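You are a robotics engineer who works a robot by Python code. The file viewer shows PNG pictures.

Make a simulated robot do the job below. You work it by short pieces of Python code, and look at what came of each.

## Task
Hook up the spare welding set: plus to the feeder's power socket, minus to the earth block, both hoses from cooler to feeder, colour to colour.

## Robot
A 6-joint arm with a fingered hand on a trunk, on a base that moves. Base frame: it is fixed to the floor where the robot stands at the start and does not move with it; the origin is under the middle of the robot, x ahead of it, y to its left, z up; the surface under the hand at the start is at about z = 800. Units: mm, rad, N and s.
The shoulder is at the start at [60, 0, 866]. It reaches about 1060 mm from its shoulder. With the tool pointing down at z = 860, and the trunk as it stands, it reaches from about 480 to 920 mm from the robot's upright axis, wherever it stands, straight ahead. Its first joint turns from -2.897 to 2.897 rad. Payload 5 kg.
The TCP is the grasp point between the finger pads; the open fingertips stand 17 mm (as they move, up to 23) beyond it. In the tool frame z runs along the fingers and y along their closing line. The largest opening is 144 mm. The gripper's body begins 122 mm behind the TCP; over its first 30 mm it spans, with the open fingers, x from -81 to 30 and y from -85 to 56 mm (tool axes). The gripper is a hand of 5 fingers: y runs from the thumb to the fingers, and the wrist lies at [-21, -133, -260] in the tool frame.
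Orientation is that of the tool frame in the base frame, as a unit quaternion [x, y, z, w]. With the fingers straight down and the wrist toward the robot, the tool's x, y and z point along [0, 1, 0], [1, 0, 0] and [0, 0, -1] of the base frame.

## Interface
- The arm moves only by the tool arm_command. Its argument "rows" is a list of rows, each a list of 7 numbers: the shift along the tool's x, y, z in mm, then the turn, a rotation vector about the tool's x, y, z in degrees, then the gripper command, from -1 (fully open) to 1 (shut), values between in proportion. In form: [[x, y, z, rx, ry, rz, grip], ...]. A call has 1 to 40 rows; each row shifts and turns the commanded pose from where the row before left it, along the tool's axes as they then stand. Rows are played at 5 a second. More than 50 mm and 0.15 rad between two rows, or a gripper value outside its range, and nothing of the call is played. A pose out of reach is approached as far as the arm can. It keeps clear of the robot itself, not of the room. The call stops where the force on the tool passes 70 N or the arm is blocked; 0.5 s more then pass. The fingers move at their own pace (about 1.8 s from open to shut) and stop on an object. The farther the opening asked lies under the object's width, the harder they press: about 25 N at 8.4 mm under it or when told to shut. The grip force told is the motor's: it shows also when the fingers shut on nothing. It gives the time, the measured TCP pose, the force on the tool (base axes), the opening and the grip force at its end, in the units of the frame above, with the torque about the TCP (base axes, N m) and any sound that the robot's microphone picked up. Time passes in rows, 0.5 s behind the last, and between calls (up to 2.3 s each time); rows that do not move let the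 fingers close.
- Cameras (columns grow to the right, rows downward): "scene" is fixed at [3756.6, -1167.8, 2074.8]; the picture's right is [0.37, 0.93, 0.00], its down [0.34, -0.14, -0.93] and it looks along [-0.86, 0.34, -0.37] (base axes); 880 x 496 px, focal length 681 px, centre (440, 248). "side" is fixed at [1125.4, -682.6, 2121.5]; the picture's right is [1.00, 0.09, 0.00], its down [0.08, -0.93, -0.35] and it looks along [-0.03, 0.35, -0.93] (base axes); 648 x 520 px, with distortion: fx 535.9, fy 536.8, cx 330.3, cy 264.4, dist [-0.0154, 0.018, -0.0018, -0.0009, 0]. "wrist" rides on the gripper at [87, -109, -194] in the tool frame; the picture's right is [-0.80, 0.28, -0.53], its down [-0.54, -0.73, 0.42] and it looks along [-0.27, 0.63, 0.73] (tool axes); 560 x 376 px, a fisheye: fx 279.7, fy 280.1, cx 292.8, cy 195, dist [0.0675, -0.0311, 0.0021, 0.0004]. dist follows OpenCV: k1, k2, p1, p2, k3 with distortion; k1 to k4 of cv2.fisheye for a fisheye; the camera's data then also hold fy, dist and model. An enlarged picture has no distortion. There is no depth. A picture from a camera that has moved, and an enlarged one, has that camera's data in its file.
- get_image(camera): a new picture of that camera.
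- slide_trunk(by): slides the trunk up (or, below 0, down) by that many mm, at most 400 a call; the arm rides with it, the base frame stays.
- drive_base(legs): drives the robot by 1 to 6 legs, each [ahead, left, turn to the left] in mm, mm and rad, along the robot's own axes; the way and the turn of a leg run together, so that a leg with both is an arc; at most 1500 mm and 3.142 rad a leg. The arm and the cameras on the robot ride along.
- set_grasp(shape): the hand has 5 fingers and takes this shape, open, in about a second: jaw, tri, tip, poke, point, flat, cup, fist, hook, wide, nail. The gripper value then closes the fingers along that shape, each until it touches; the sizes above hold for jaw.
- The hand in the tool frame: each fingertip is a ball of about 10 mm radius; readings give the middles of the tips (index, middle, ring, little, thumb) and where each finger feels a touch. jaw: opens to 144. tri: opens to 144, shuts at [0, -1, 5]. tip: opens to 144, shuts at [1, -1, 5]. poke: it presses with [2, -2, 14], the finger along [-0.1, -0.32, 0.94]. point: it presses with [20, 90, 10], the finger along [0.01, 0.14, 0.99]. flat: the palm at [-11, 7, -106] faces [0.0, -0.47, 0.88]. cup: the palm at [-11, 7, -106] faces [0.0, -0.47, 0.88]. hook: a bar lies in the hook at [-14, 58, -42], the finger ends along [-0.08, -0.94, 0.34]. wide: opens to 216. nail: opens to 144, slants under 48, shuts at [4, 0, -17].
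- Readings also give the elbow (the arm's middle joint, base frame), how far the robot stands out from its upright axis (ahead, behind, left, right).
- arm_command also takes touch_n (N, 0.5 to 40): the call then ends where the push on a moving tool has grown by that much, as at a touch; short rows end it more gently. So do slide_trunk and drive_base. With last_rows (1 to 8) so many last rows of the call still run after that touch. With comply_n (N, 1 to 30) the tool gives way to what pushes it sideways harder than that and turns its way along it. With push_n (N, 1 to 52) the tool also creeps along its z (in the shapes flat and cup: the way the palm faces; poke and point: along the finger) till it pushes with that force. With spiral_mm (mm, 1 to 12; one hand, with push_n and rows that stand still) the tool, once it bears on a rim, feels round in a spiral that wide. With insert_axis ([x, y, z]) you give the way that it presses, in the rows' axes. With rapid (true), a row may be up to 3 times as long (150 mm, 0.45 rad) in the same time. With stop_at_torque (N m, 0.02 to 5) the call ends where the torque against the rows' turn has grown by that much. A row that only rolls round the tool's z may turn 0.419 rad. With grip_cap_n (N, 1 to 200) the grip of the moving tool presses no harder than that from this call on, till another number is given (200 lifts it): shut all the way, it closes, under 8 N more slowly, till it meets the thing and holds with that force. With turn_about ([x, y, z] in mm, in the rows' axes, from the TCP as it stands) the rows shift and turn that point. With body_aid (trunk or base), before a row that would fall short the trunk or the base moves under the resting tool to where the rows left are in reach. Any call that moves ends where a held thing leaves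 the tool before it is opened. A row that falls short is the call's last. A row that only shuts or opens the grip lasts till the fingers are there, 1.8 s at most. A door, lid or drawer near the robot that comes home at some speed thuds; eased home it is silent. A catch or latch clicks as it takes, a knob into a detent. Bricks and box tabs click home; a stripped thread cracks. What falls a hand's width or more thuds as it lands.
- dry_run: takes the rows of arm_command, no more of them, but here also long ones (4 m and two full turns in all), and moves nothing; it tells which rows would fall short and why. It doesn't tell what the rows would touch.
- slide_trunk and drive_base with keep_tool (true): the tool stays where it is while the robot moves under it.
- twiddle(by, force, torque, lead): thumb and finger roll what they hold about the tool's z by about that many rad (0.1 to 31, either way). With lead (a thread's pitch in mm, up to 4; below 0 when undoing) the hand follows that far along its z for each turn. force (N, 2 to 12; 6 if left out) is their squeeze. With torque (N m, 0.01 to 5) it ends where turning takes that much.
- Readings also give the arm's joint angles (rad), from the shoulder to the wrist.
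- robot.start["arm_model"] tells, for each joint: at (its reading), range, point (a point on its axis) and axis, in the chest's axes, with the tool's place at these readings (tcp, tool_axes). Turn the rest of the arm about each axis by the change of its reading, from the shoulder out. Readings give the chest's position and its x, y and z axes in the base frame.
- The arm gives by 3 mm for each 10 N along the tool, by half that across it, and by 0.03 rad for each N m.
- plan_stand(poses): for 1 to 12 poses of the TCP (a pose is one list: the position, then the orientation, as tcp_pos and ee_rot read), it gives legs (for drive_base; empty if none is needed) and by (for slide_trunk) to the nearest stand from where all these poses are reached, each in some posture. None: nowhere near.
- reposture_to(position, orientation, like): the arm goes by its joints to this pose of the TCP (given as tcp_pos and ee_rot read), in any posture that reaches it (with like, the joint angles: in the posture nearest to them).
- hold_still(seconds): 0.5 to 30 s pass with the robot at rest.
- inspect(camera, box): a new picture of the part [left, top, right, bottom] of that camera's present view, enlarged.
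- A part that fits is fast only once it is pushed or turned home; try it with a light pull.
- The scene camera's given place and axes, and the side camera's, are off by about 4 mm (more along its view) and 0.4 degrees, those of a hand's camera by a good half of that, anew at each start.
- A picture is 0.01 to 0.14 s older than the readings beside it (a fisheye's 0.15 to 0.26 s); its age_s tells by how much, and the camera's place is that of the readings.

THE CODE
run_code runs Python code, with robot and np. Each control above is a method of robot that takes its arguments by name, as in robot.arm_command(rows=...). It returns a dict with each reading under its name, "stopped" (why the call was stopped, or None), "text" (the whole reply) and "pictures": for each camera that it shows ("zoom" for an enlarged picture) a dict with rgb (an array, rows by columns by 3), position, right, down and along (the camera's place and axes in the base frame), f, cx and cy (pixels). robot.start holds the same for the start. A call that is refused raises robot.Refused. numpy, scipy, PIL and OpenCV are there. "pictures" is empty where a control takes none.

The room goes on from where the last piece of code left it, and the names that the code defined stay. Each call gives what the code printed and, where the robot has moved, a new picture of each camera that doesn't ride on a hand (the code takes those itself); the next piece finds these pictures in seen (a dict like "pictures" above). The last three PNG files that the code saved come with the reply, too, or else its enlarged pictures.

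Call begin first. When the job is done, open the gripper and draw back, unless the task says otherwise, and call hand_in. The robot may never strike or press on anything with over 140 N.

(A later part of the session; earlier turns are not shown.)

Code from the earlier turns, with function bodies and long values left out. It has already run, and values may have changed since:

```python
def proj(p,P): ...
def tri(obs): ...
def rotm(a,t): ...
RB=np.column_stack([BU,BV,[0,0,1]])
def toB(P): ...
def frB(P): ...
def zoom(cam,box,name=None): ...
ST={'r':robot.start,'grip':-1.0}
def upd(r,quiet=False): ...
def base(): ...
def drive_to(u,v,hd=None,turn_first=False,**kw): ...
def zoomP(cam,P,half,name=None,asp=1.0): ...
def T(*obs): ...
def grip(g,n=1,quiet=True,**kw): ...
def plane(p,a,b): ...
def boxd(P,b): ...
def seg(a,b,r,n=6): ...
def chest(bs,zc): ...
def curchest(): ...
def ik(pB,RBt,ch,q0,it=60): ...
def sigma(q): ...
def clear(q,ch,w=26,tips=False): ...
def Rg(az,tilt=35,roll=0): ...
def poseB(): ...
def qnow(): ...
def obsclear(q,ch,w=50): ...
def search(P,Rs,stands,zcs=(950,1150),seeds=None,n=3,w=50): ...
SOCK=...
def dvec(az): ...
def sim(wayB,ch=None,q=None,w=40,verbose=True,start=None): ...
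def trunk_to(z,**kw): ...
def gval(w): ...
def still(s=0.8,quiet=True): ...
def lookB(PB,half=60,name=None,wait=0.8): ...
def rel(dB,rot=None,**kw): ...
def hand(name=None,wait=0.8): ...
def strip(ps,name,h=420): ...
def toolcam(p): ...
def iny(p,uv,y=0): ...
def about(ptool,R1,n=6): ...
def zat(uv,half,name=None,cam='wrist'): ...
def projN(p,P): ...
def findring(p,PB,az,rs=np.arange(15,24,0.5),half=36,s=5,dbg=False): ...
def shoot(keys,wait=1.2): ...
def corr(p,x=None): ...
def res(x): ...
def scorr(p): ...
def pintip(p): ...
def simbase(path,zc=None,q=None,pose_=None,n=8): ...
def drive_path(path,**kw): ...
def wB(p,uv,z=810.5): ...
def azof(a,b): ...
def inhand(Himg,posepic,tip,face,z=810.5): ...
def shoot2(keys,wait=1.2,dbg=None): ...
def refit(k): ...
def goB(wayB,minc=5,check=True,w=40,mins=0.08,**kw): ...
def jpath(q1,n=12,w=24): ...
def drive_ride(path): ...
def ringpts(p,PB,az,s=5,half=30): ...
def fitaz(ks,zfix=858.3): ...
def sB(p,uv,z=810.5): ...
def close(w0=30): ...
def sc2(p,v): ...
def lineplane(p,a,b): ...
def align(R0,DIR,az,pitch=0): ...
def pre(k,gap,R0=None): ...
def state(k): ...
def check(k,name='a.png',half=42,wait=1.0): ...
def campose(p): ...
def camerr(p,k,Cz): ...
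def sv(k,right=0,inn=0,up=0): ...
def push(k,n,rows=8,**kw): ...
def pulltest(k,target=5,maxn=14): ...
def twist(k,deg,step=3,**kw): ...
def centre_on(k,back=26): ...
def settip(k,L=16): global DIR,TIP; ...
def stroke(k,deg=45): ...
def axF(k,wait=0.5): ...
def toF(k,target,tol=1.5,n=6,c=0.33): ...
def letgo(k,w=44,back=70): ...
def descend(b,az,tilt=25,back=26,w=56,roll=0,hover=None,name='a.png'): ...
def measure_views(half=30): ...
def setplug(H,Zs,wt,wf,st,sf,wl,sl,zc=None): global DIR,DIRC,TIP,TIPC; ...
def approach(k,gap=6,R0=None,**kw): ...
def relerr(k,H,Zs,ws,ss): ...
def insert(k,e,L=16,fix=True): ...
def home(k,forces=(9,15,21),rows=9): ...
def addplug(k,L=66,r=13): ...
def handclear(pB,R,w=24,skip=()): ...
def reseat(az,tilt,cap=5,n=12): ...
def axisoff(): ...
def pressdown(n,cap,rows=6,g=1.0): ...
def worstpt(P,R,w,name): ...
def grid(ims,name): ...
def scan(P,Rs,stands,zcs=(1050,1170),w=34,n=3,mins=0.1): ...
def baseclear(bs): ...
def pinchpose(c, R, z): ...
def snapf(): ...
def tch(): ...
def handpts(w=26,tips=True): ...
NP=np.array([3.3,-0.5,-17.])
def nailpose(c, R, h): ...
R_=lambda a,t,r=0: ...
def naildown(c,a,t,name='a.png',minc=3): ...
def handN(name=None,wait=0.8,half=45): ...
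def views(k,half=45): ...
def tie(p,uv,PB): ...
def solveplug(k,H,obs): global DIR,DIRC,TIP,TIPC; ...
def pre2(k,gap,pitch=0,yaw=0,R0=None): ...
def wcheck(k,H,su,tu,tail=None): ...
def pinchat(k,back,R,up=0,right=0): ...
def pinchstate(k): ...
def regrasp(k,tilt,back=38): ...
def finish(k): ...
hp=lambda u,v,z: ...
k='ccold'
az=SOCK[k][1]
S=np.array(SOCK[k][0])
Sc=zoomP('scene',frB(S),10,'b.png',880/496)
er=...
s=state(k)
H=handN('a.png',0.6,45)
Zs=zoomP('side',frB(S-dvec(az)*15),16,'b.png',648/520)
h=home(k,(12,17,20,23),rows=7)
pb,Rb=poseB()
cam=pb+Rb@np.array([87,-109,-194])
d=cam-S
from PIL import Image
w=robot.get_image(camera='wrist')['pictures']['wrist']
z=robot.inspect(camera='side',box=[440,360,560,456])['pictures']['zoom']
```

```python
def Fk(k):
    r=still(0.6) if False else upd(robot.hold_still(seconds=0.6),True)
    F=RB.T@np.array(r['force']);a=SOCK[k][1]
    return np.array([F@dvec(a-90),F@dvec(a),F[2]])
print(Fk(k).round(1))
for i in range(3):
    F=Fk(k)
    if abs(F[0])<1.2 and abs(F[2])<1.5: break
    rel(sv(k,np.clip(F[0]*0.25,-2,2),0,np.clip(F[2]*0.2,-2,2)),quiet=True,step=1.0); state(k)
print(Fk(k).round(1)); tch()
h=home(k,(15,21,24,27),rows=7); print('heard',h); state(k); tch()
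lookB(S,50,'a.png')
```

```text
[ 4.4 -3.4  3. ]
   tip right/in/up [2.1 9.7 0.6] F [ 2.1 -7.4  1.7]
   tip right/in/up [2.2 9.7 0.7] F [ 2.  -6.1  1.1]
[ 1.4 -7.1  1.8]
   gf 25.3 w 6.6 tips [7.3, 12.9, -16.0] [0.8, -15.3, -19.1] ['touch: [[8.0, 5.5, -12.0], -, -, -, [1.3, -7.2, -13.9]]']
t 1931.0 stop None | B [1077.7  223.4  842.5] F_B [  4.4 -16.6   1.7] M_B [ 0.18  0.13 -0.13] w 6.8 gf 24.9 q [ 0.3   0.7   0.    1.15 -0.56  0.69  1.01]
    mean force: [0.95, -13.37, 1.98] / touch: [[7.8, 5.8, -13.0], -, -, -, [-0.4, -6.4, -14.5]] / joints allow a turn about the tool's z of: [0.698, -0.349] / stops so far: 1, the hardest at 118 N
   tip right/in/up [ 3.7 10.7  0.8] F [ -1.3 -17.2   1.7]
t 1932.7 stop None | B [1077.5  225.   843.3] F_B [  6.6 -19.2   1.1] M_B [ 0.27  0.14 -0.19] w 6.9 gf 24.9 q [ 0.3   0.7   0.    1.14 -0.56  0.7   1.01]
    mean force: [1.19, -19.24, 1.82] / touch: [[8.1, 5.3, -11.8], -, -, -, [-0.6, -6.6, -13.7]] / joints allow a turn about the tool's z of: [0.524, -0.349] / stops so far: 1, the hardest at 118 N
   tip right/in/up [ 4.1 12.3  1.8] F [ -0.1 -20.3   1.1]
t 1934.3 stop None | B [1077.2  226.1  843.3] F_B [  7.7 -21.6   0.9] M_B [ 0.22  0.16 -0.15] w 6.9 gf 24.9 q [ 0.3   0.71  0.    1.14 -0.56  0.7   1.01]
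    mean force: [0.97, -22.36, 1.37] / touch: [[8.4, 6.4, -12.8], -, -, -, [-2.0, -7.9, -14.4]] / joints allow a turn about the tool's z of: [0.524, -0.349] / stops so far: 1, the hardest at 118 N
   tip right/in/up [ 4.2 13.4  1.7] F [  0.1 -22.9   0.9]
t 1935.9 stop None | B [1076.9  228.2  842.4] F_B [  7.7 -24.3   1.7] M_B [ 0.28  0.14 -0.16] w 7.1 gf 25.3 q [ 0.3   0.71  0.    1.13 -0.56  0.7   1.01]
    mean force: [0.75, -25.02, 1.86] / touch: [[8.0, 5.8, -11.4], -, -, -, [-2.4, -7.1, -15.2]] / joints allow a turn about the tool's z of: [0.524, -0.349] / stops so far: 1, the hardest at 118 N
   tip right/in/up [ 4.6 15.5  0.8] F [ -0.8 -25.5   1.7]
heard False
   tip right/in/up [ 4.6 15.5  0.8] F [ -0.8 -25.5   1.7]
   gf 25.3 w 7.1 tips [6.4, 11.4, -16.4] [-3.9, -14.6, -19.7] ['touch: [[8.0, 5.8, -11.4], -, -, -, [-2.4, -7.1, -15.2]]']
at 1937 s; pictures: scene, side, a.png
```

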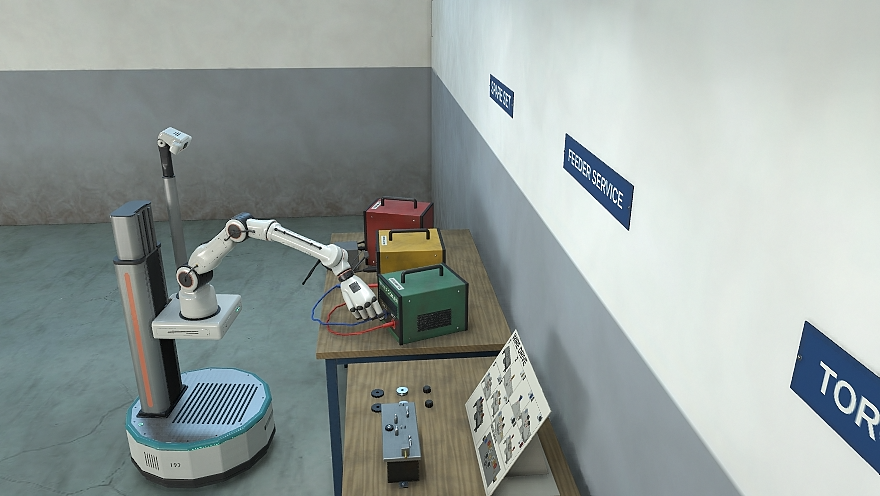

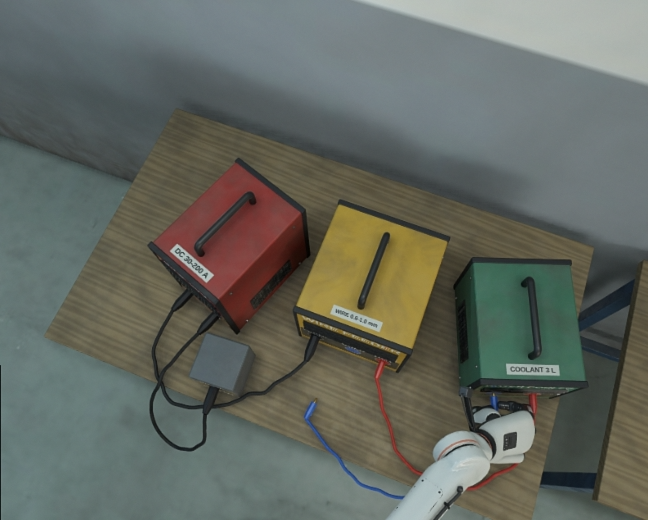

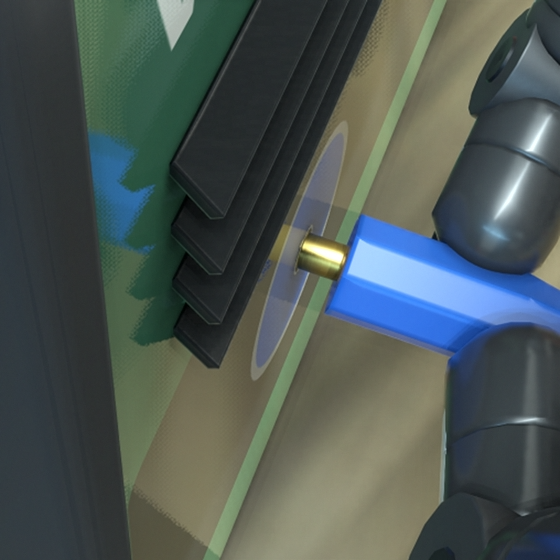

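```python
toF(k,-8,tol=2,n=4); state(k); tch(); print(Fk(k).round(1))
H=handN('a.png',1.0,45)
m=S+sv(k,0,-22,0)
Sc=zoomP('scene',frB(m),14,'b.png',880/496);Zs=zoomP('side',frB(m),24,'c.png',648/520)
```

```text
toF -8 [(-25.4, 15.5), (-18.2, 15.3), (-12.7, 13.8), (-9.2, 13.4)]
   tip right/in/up [ 3.3 13.4  2.6] F [ 3.7 -9.6  2.2]
   gf 24.9 w 6.9 tips [6.4, 11.4, -16.4] [-3.1, -15.2, -19.9] ['touch: [[7.6, 5.6, -10.9], -, -, -, [-0.9, -6.6, -14.9]]']
[ 4.3 -8.8  1. ]
at 1942 s; pictures: scene, side, a.png, b.png, c.png
```

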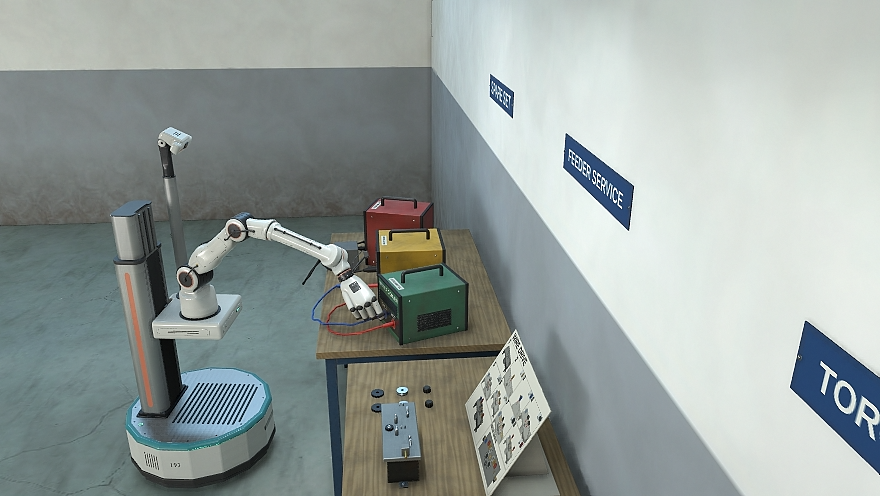

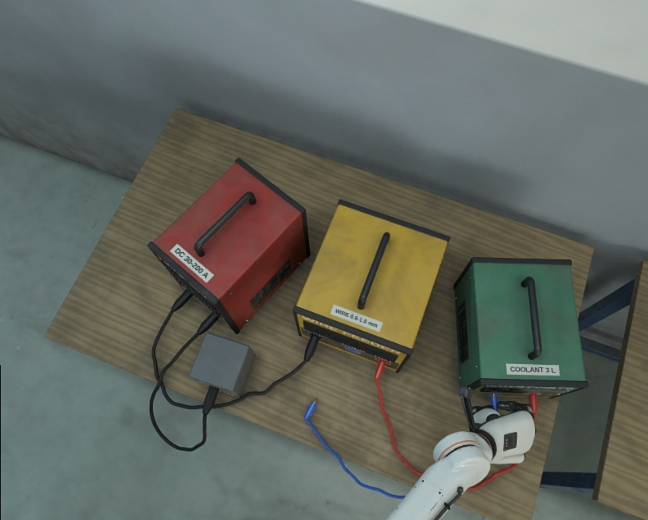

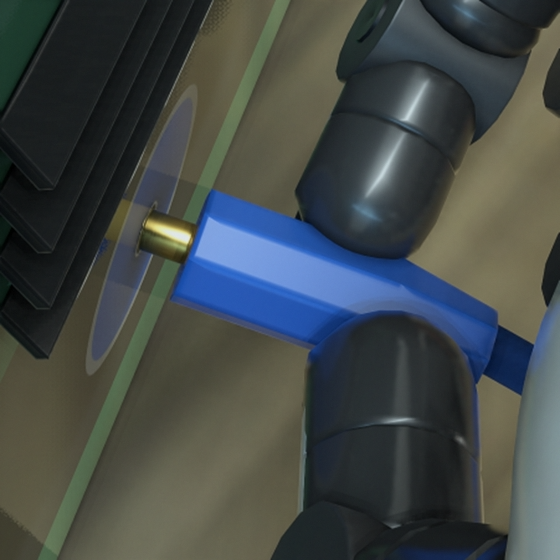

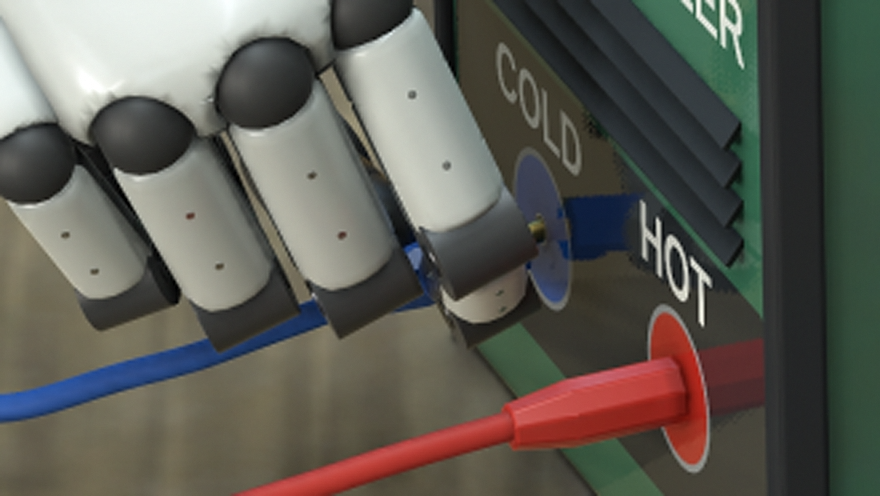

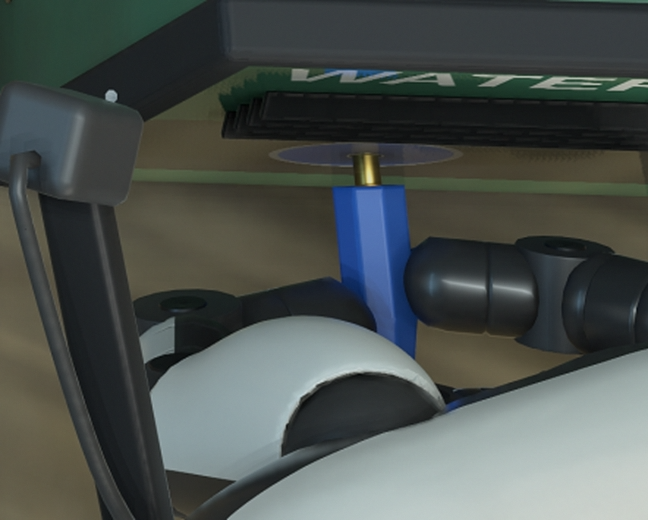

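```python
def axis_from(obs):
    N=[lineplane(corr(p) if p is H else p,*ln) for p,ln in obs]
    w,V=np.linalg.eigh(np.array(N).T@np.array(N));d=V[:,0]*np.sign(V[:,0]@dvec(az))
    print('yaw',round(azof(d,0*d)-az,1),'pitch',np.degrees(np.arcsin(d[2])).round(1),'res',np.degrees(np.array(N)@d).round(1), 'angle of ideal axis to each plane',np.degrees(np.arcsin(np.array(N)@dvec(az))).round(1))
axis_from([(H,((192,245),(488,348))),(Zs,((369,186),(385,330)))])
from PIL import ImageDraw
def overlay(p,name,c=False):
    q=corr(p) if c else p
    im=Image.fromarray(p['rgb']).convert('RGB');dr=ImageDraw.Draw(im)
    pts=[proj(q,frB(S+sv(k,0,-t,0))) for t in (0,6.5,33,49)]
    print(np.round(pts,1).tolist())
overlay(H,'',True);overlay(Zs,'');overlay(Sc,'')
```

```text
yaw 4.4 pitch 8.2 res [ 0. -0.] angle of ideal axis to each plane [ 0.  -1.8]
[[127.5, 223.0], [173.7, 239.1], [363.4, 305.0], [478.9, 345.1]]
[[320.2, 161.1], [322.6, 192.0], [332.2, 319.1], [338.1, 396.8]]
[[535.4, 238.9], [510.2, 244.2], [407.4, 265.6], [344.9, 278.6]]
at 1942 s; pictures: none, as the robot has not moved
```

```python
rel(sv(k,0,0,1.5),quiet=True,step=1.0)
toF(k,0,tol=1.0);state(k);toF(k,1.8,tol=0.9,n=3);print(Fk(k).round(1));state(k)
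toF(k,-4,tol=1.5,n=3);toF(k,0,tol=1.0,n=3);tch();pinchstate(k);print(NP)
H=handN('a.png',0.5,45)
```

```text
toF 0 [(-8.7, 13.9), (-2.4, 11.8), (-1.1, 13.7), (1.3, 13.4), (0.3, 13.5)]
   tip right/in/up [ 1.3 13.5  3.2] F [0.9 0.5 2.5]
  toF 1.8 [(0.3, 13.7), (1.2, 13.8)]
[4.9 0.9 1.7]
   tip right/in/up [ 0.9 13.8  4.2] F [4.9 0.9 1.7]
  toF -4 [(1.6, 13.9), (-1.8, 13.3), (-3.1, 13.6)]
  toF 0 [(-2.9, 13.6), (-1.1, 13.5), (-1.0, 13.5)]
   gf 25.2 w 5.8 tips [6.5, 12.9, -14.9] [-3.5, -15.5, -18.8] ['touch: [[4.7, 6.1, -10.8], -, -, -, [-4.0, -6.9, -14.6]]']
   pinch right/in/up [  2.6 -32.4   4.2]
[  3.3  -0.5 -17. ]
at 1955 s; pictures: scene, side, a.png
```

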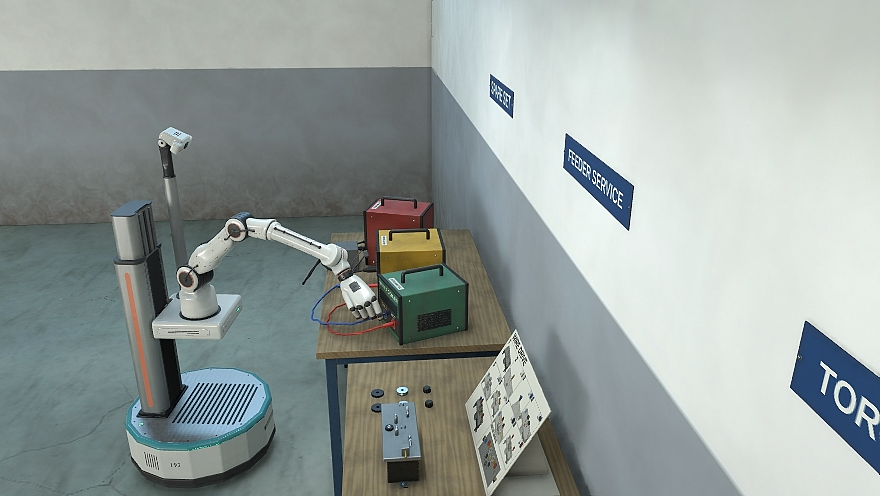

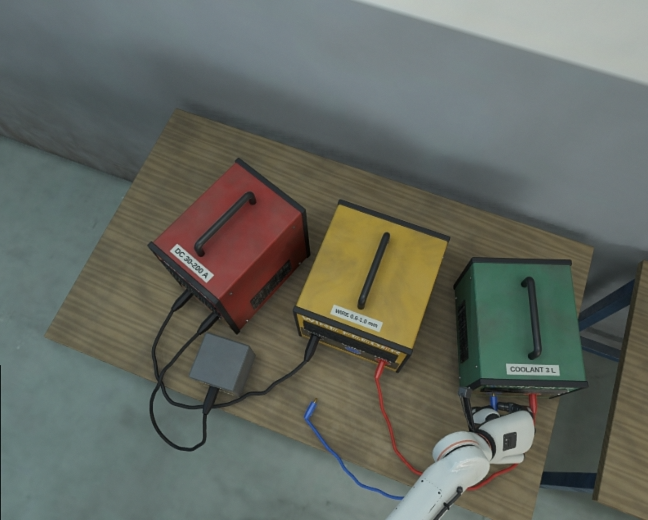

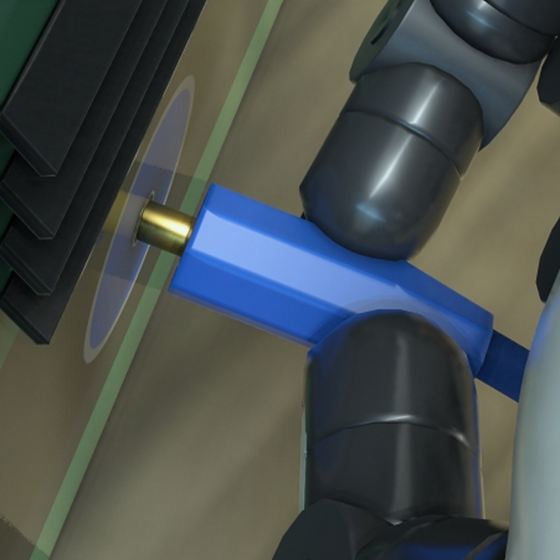

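```python
rel(sv(k,1.0,0,0),quiet=True,step=1.0)
toF(k,-6,tol=1.5,n=3);toF(k,-1.5,tol=1.0,n=2)
grip(1,2,grip_cap_n=3);grip(gval(28),3,grip_cap_n=200);tch();pinchstate(k)
H=handN('a.png',0.5,45)
m=S+sv(k,0,-22,0)
Sc=zoomP('scene',frB(m),14,'b.png',880/496);Zs=zoomP('side',frB(m),24,'c.png',648/520)
overlay(H,'',True);overlay(Zs,'');overlay(Sc,'')
```

```text
toF -6 [(-0.8, 14.1), (-3.1, 15.0), (-6.8, 15.2)]
  toF -1.5 [(-6.9, 15.2), (-1.7, 15.0)]
   gf 0.1 w 28.7 tips [3.1, 25.6, -16.2] [3.5, -26.7, -18.0] []
   pinch right/in/up [  3.1 -32.4   2.4]
[[132.2, 217.7], [177.6, 233.9], [364.4, 300.5], [478.2, 341.1]]
[[320.2, 161.1], [322.6, 192.0], [332.2, 319.1], [338.1, 396.8]]
[[535.4, 238.9], [510.2, 244.2], [407.4, 265.6], [344.9, 278.6]]
at 1963 s; pictures: scene, side, a.png, b.png, c.png
```

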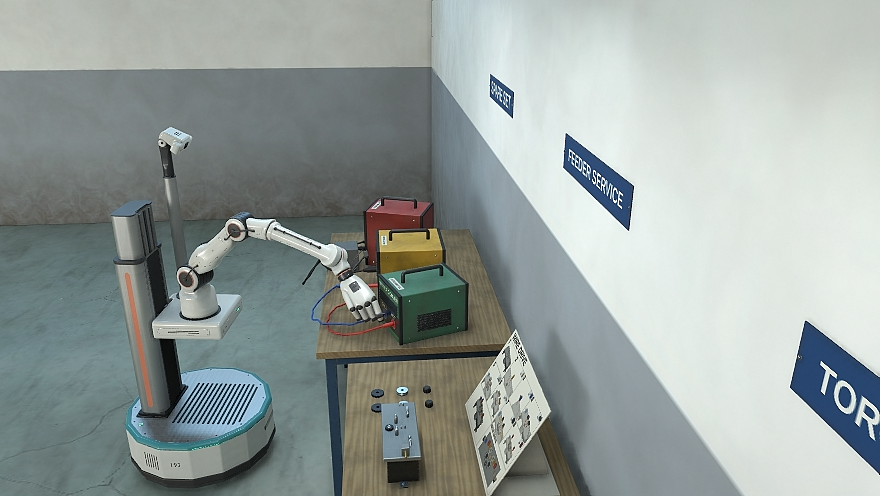

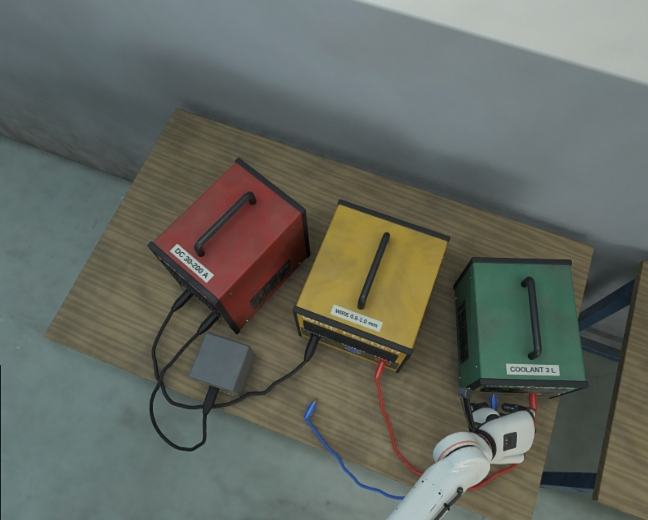

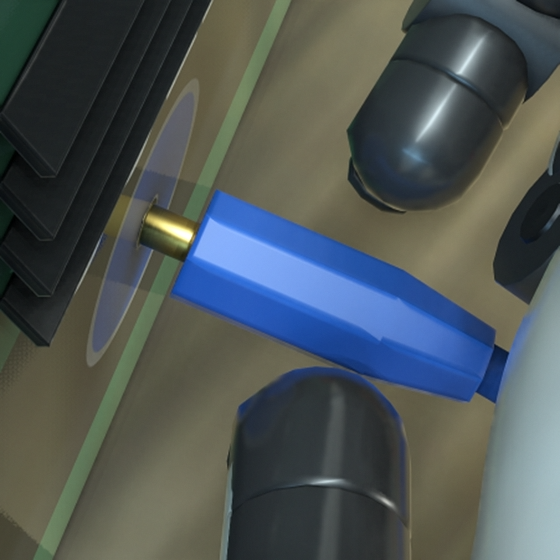

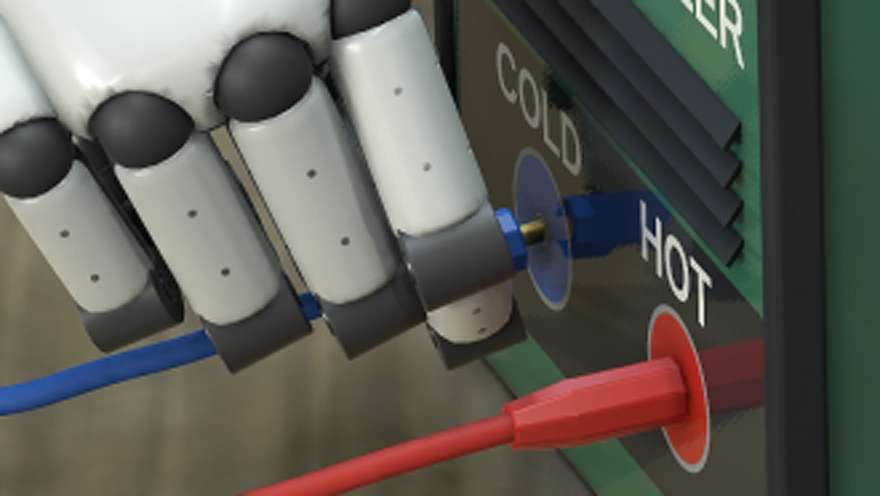

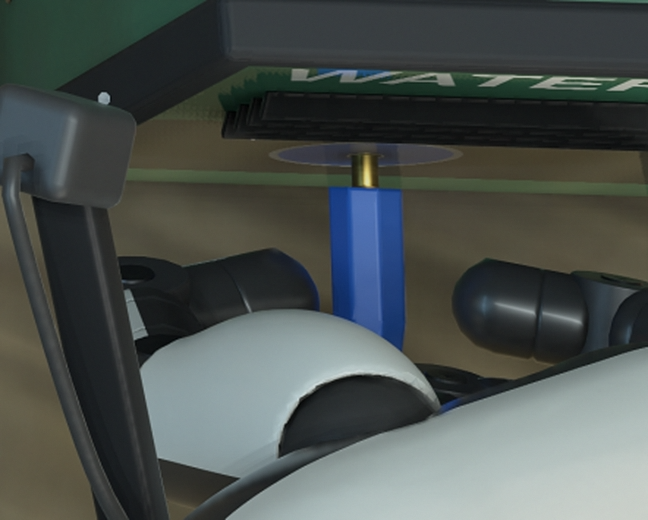

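```python
axis_from([(H,((195,242),(483,366))),(Zs,((366,187),(369,330))),(Sc,((535,231),(310,305)))])
# taper-start position by wrist+side tied to the socket
Hq,sh=tie(corr(H),(146,223),S); Zq,sh2=tie(Zs,(364,154),S); print(sh,sh2)
X,e=tri([(Hq,378,318),(Zq,369,318)]); d=toB(X)-S; print('taper start',np.round([d@dvec(az-90),d@dvec(az),d[2]],1),e)
pb,Rb=H['pose']
for nm,t in (('idx',ST['r']['fingertips'][0]),('thumb',ST['r']['fingertips'][4])):
    P=pb+Rb@np.array(t); d=P-S; print(nm,np.round([d@dvec(az-90),d@dvec(az),d[2]],1),np.round(proj(Hq,frB(P))),np.round(proj(Zq,frB(P))))
X,e=tri([(Hq,410,150),(Zq,497,303)]); d=toB(X)-S; print('idx ball seen',np.round([d@dvec(az-90),d@dvec(az),d[2]],1),e)
```

```text
yaw -0.7 pitch 7.4 res [-0.5  0.5 -0.1] angle of ideal axis to each plane [ 3.6  3.2 -6.2]
1.9910863583377956 9.307772729207219
taper start [ -1.  -33.8  -1.6] [0.3, 0.3]
idx [ 29.2 -32.4   1.4] [433. 128.] [516. 312.]
thumb [-23.1 -32.8   3.4] [328. 452.] [272. 306.]
idx ball seen [ 26.3 -30.2  -1.7] [0.1, 0.1]
at 1963 s; pictures: none, as the robot has not moved
```

```python
R1=Rg(az,24,0)
goB([(pinchat(k,40,R1,-5.5,-0.5),R1)],w=28,step=2,astep=0.03,touch_n=3,quiet=True);o=pinchstate(k)
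if np.abs(o-np.array([-0.5,-40,-5.5])).max()>0.8:
    rel(sv(k,-0.5-o[0],-40-o[1],-5.5-o[2]),quiet=True,step=1.5);pinchstate(k)
grip(1,6,grip_cap_n=4); tch(); grip(1,2,grip_cap_n=12); tch(); print(Fk(k).round(1))
settip(k,6.5)
rel(sv(k,0,0.7,2.5),quiet=True,step=1.0);pinchstate(k);print(Fk(k).round(1))
rel(sv(k,0,0.7,2.5),quiet=True,step=1.0);pinchstate(k);print(Fk(k).round(1));tch()
H=handN('a.png',0.5,45)
Sc=zoomP('scene',frB(m),14,'b.png',880/496);Zs=zoomP('side',frB(m),24,'c.png',648/520)
```

```text
pinch right/in/up [ -2.1 -40.1  -5.7]
   pinch right/in/up [  0.1 -40.5  -6.4]
   gf 2.6 w 8.5 tips [4.1, 12.5, -15.4] [3.8, -17.5, -17.6] ['touch: [[6.8, 6.8, -18.1], -, -, -, [5.1, -7.6, -20.6]]']
   gf 10.0 w 6.7 tips [5.0, 12.4, -16.2] [2.9, -16.2, -17.6] ['touch: [[7.0, 6.0, -18.6], -, -, -, [4.8, -7.8, -21.4]]']
[ 1.  -1.5 -0.7]
   pinch right/in/up [  0.1 -40.   -3.2]
[ 1.7 -3.6 -1. ]
   pinch right/in/up [  0.7 -37.9  -1.6]
[ 1.5 -3.4 -0.9]
   gf 11.9 w 6.8 tips [5.0, 12.4, -16.2] [3.0, -16.0, -19.2] ['touch: [[7.4, 6.5, -18.6], -, -, -, [5.0, -7.5, -21.2]]']
at 1972 s; pictures: scene, side, a.png, b.png, c.png
```

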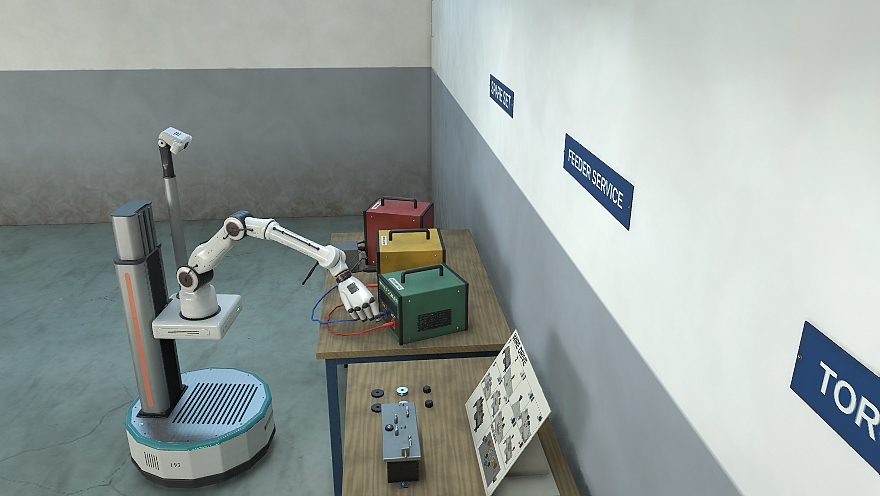

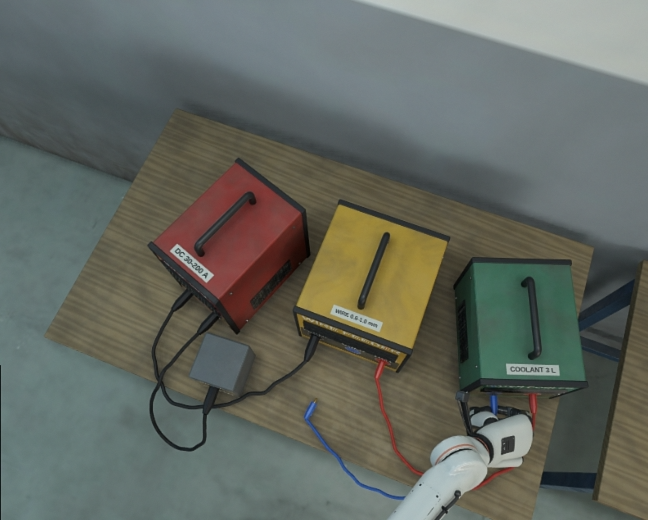

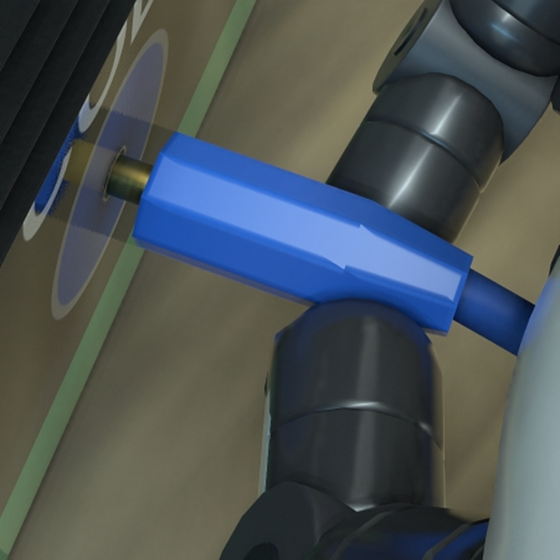

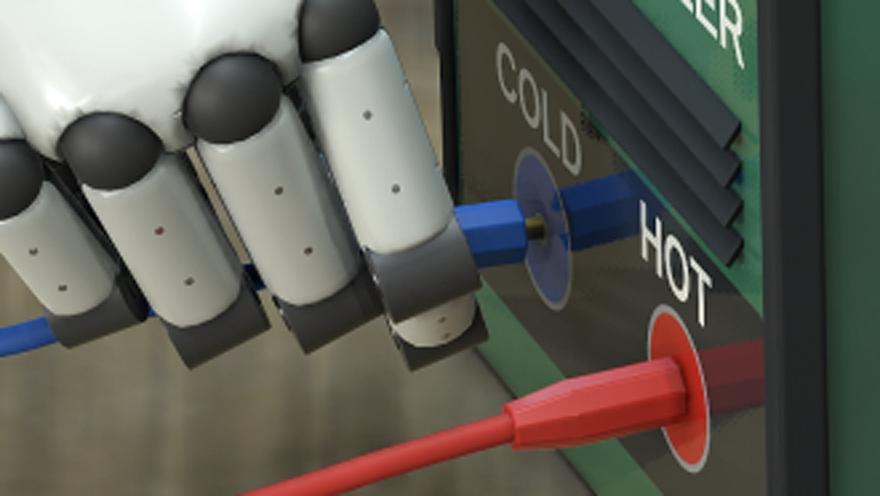

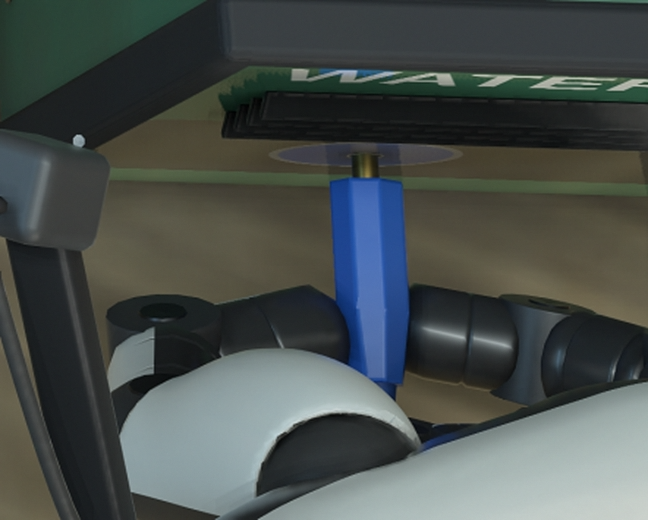

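```python
axis_from([(H,((157,188),(460,294))),(Zs,((366,180),(375,383))),(Sc,((535,229),(250,277)))])
rel(sv(k,0,0.3,-1.8),quiet=True,step=1.0);pinchstate(k)
grip(1,2,grip_cap_n=18);tch();grip(1,2,grip_cap_n=200);tch();print(Fk(k).round(1));settip(k,7.5)
h=home(k,(12,17,20),rows=7); print('heard',h); state(k); tch();pinchstate(k)
H=handN('a.png',0.5,45)
Sc=zoomP('scene',frB(m),14,'b.png',880/496);Zs=zoomP('side',frB(m),24,'c.png',648/520)
```

```text
yaw -1.7 pitch -1.7 res [-0.8  0.8 -0.2] angle of ideal axis to each plane [-0.2  1.9  2.1]
   pinch right/in/up [ -0.1 -39.1  -3. ]
   gf 17.9 w 6.7 tips [5.0, 12.4, -16.2] [3.4, -14.9, -18.6] ['touch: [[7.3, 5.9, -17.7], -, -, -, [5.2, -6.7, -20.5]]']
   gf 25.6 w 6.2 tips [5.0, 12.4, -16.2] [3.4, -14.9, -18.6] ['touch: [[6.7, 6.3, -17.6], -, -, -, [5.2, -6.8, -20.7]]']
[ 0.5 -3.8 -2.2]
t 1976.3 stop None | B [1076.5  222.1  836.9] F_B [  4.3 -10.3  -1.5] M_B [ 0.2   0.13 -0.03] w 6.0 gf 24.7 q [ 0.3   0.69  0.    1.18 -0.56  0.67  1.03]
    mean force: [1.31, -8.82, -1.41] / touch: [[6.7, 6.3, -17.3], -, -, -, [5.0, -7.3, -20.9]] / joints allow a turn about the tool's z of: [0.698, -0.349] / stops so far: 1, the hardest at 118 N
   tip right/in/up [ 2.1 10.6 -1.2] F [  0.6 -11.2  -1.5]
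t 1978.0 stop None | B [1074.9  226.7  836.5] F_B [  6.1 -15.4  -2.3] M_B [ 0.29  0.08 -0.04] w 6.4 gf 25.1 q [ 0.29  0.71  0.    1.16 -0.57  0.68  1.03]
    mean force: [1.03, -12.52, -1.94] / touch: [[6.8, 6.0, -18.1], -, -, -, [3.7, -7.1, -21.6]] / joints allow a turn about the tool's z of: [0.524, -0.349] / heard: snap / stops so far: 1, the hardest at 118 N
   tip right/in/up [ 2.5 15.4 -1.6] F [  0.6 -16.6  -2.3]
heard True
   tip right/in/up [ 2.5 15.4 -1.6] F [  0.6 -16.6  -2.3]
   gf 25.1 w 6.4 tips [5.0, 12.4, -16.2] [1.8, -13.6, -19.2] ['touch: [[6.8, 6.0, -18.1], -, -, -, [3.7, -7.1, -21.6]]']
   pinch right/in/up [  2.3 -31.3  -4.8]
at 1979 s; pictures: scene, side, a.png, b.png, c.png
```

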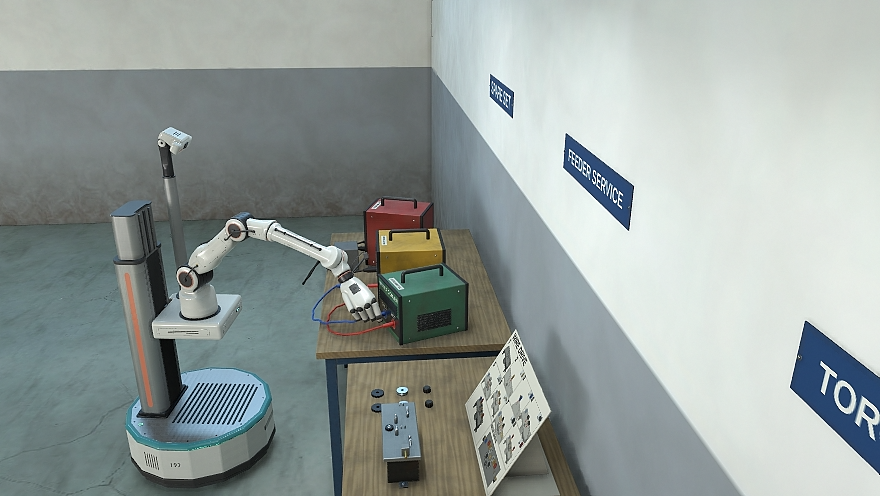

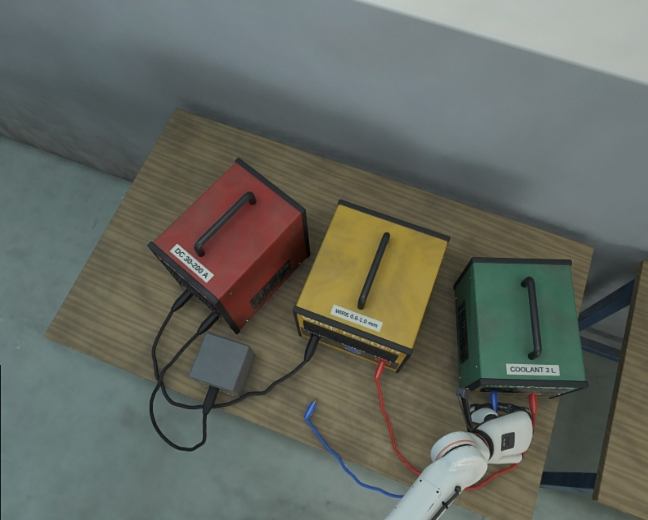

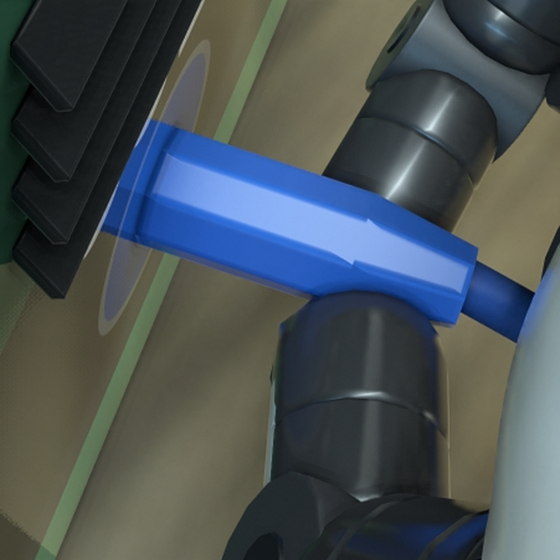

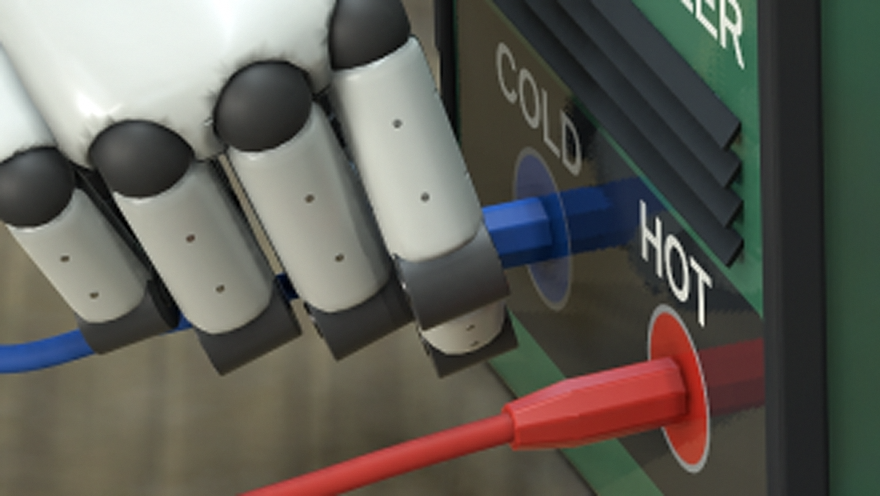

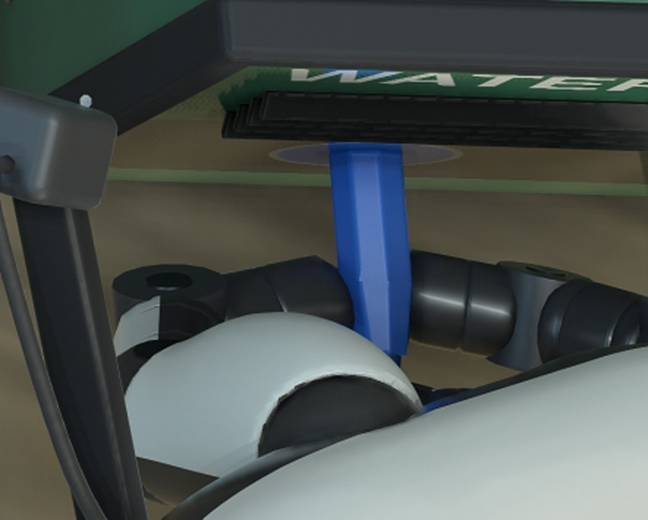

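```python
p=finish(k)
print(base()); print(ST['r']['stopped'])
Zs=zoom('side',[280,370,360,434],'c.png')
```

```text
toF -14 [(-17.6, 15.4), (-14.3, 15.1)]
  toF 5 [(-14.5, 15.1), (-7.6, 13.7), (0.6, 12.8), (1.4, 11.5), (2.7, 13.1), (5.7, 11.2)]
   gf 25.1 w 4.9 tips [4.9, 11.2, -16.3] [5.7, -14.0, -19.3] ['touch: [[7.2, 5.0, -18.2], -, -, -, [7.2, -6.0, -19.3]]']
  toF -6 [(5.5, 11.2), (-2.6, 11.8), (-6.3, 12.9)]
  toF -0.5 [(-6.1, 12.9), (-1.9, 12.5)]
   tip right/in/up [-0.3 12.5 -0.1] F [ 3.1 -2.3 -2.9]
   gf 0.1 w 31.8 tips [2.9, 25.7, -16.2] [3.4, -27.0, -18.6] []
[ 706.995 -599.082   82.561]
None
at 1997 s; pictures: scene, side, a.png, c.png
```

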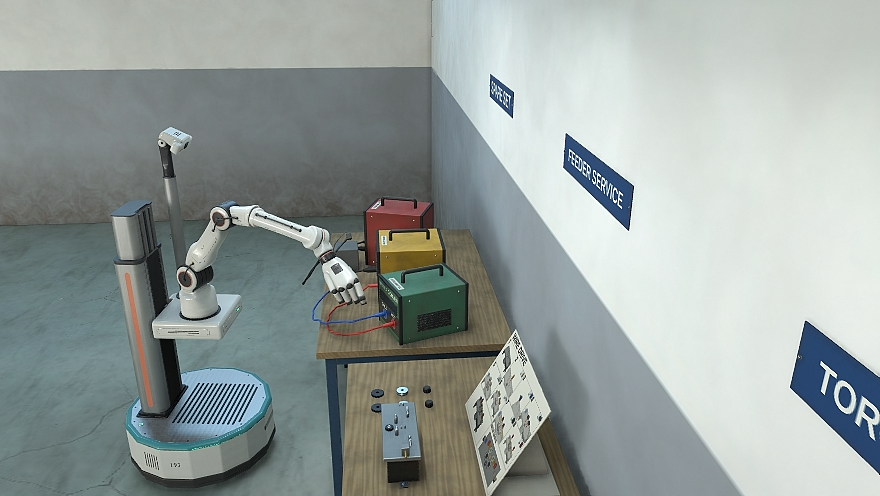

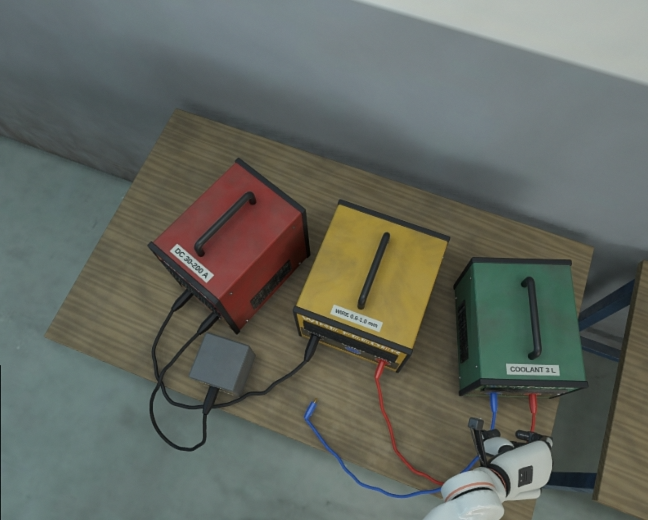

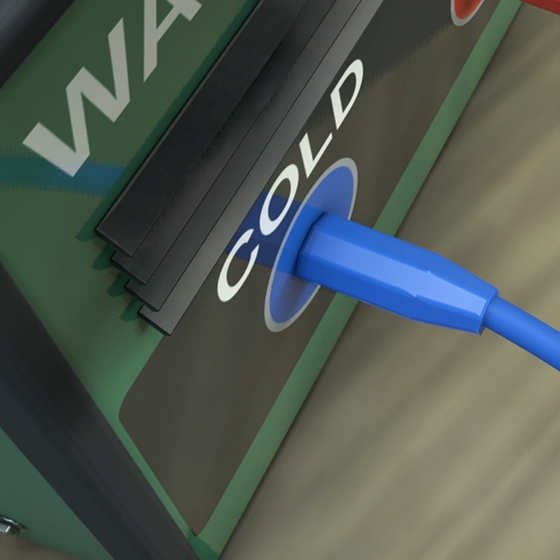

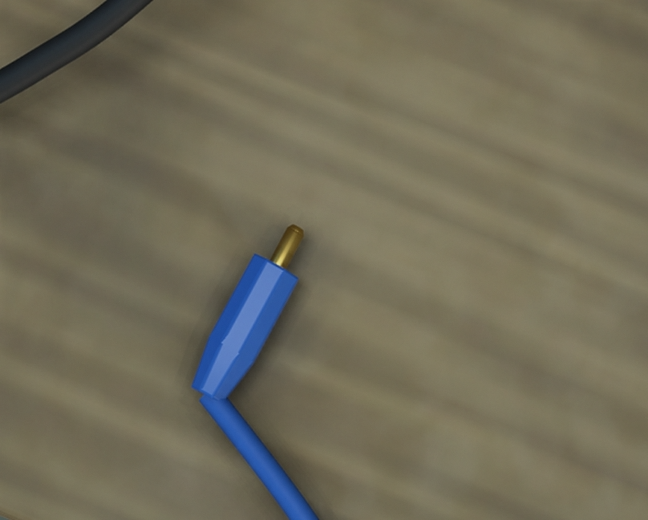

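```python
k='fcold';az=SOCK[k][1];S=np.array(SOCK[k][0])
tip=sB(Zs,(296,226),807);face=sB(Zs,(275,267),807);tail=sB(Zs,(208,393),807)
a=azof(tip,tail);print(tip.round(1),face.round(1),tail.round(1),a,np.linalg.norm(tip-tail))
c=face-dvec(a)*21;print(c)
R=Rg(a,28,0.5)
for bs,zc in (((740,-620,90),860),((707,-599,82.6),900),((707,-599,82.6),860),((660,-620,90),860),((680,-600,85),860)):
    ch=chest(np.array(bs,float),zc);out=[]
    for P,RR in ((nailpose(c,R,70),R),(nailpose(c,R,8),R),(pinchat(k,68,Rg(az,30),2),Rg(az,30)),(pinchat(k,32,Rg(az,32),0),Rg(az,32))):
        q,e=ik(P,RR,ch,qnow(),60);out.append((round(e,3),round(float(sigma(q)),2),clear(q,ch,30)))
    print(bs,zc,baseclear(bs),out,q.round(2))
print(handclear(nailpose(c,R,8),R,30,skip=('bench',)))
```

```text
[682.7  99.9 807. ] [681.3  86.8 807. ] [676.2  46.8 807. ] 83.03090181589619 53.52848350830175
[678.71   65.966 807.   ]
(740, -620, 90) 860 461.01490669427983 [(0.0, 0.35, [(66, 'bench'), (103, 'earth')]), (0.0, 0.36, [(4, 'bench'), (61, 'earth')]), (0.0, 0.32, [(22, 'p_power'), (115, 'earth')]), (0.0, 0.3, [(8, 'p_fhot'), (96, 'yel')])] [-0.24  0.56  0.    1.32 -1.24  1.28  2.  ]
(707, -599, 82.6) 900 464.05754745562524 [(0.0, 0.37, [(66, 'bench'), (103, 'earth')]), (0.0, 0.37, [(4, 'bench'), (61, 'earth')]), (0.0, 0.33, [(22, 'p_power'), (115, 'earth')]), (0.0, 0.32, [(8, 'p_fhot'), (96, 'yel')])] [-0.33  0.52  0.    1.48 -1.26  1.15  2.13]
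(707, -599, 82.6) 860 464.05754745562524 [(0.0, 0.36, [(66, 'bench'), (103, 'earth')]), (0.0, 0.37, [(4, 'bench'), (61, 'earth')]), (0.0, 0.33, [(22, 'p_power'), (115, 'earth')]), (0.0, 0.31, [(8, 'p_fhot'), (96, 'yel')])] [-0.33  0.49  0.    1.44 -1.24  1.22  2.04]
(660, -620, 90) 860 510.00761120730067 [(0.0, 0.36, [(66, 'bench'), (103, 'earth')]), (0.0, 0.37, [(4, 'bench'), (61, 'earth')]), (0.0, 0.32, [(22, 'p_power'), (115, 'earth')]), (0.0, 0.3, [(8, 'p_fhot'), (96, 'yel')])] [-0.11  0.52  0.    1.38 -1.2   1.15  1.98]
(680, -600, 85) 860 481.8383619086728 [(0.0, 0.37, [(66, 'bench'), (103, 'earth')]), (0.0, 0.37, [(4, 'bench'), (61, 'earth')]), (0.0, 0.33, [(22, 'p_power'), (115, 'earth')]), (0.0, 0.31, [(8, 'p_fhot'), (96, 'yel')])] [-0.24  0.47  0.    1.46 -1.22  1.17  2.02]
[(76, 'earth'), (86, 'p_power'), (100, 'p_earth')]
at 1997 s; pictures: none, as the robot has not moved
```

```python
pb,Rb=poseB();print(pb.round(1))
P1=np.array([980,90,975.]);P2=nailpose(c+dvec(a+90)*18,R,150);P3=nailpose(c+dvec(a+90)*18,R,70)
goB([(P1,Rg(100,26,0)),(P2,R),(P3,R)],w=30,minc=15,step=20)
Hh=lookB(c,55,'a.png')
```

```text
[1094.1  164.2  928.7]
sim: err 0.000 smin 0.27 jump 0.11 [(66, 'bench'), (95, 'earth')] [-0.52  0.31  0.    1.74 -1.26  1.42  2.21]
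t 2003.8 stop None | B [663.5  74.  851.7] F_B [-0.3 -0.3 -0.5] M_B [-0.04 -0.01  0.  ] w 31.8 gf 0.0 q [-0.52  0.31  0.    1.75 -1.26  1.41  2.22]
    joints allow a turn about the tool's z of: [1.92, -1.745] / stops so far: 1, the hardest at 118 N
at 2005 s; pictures: scene, side, a.png
```

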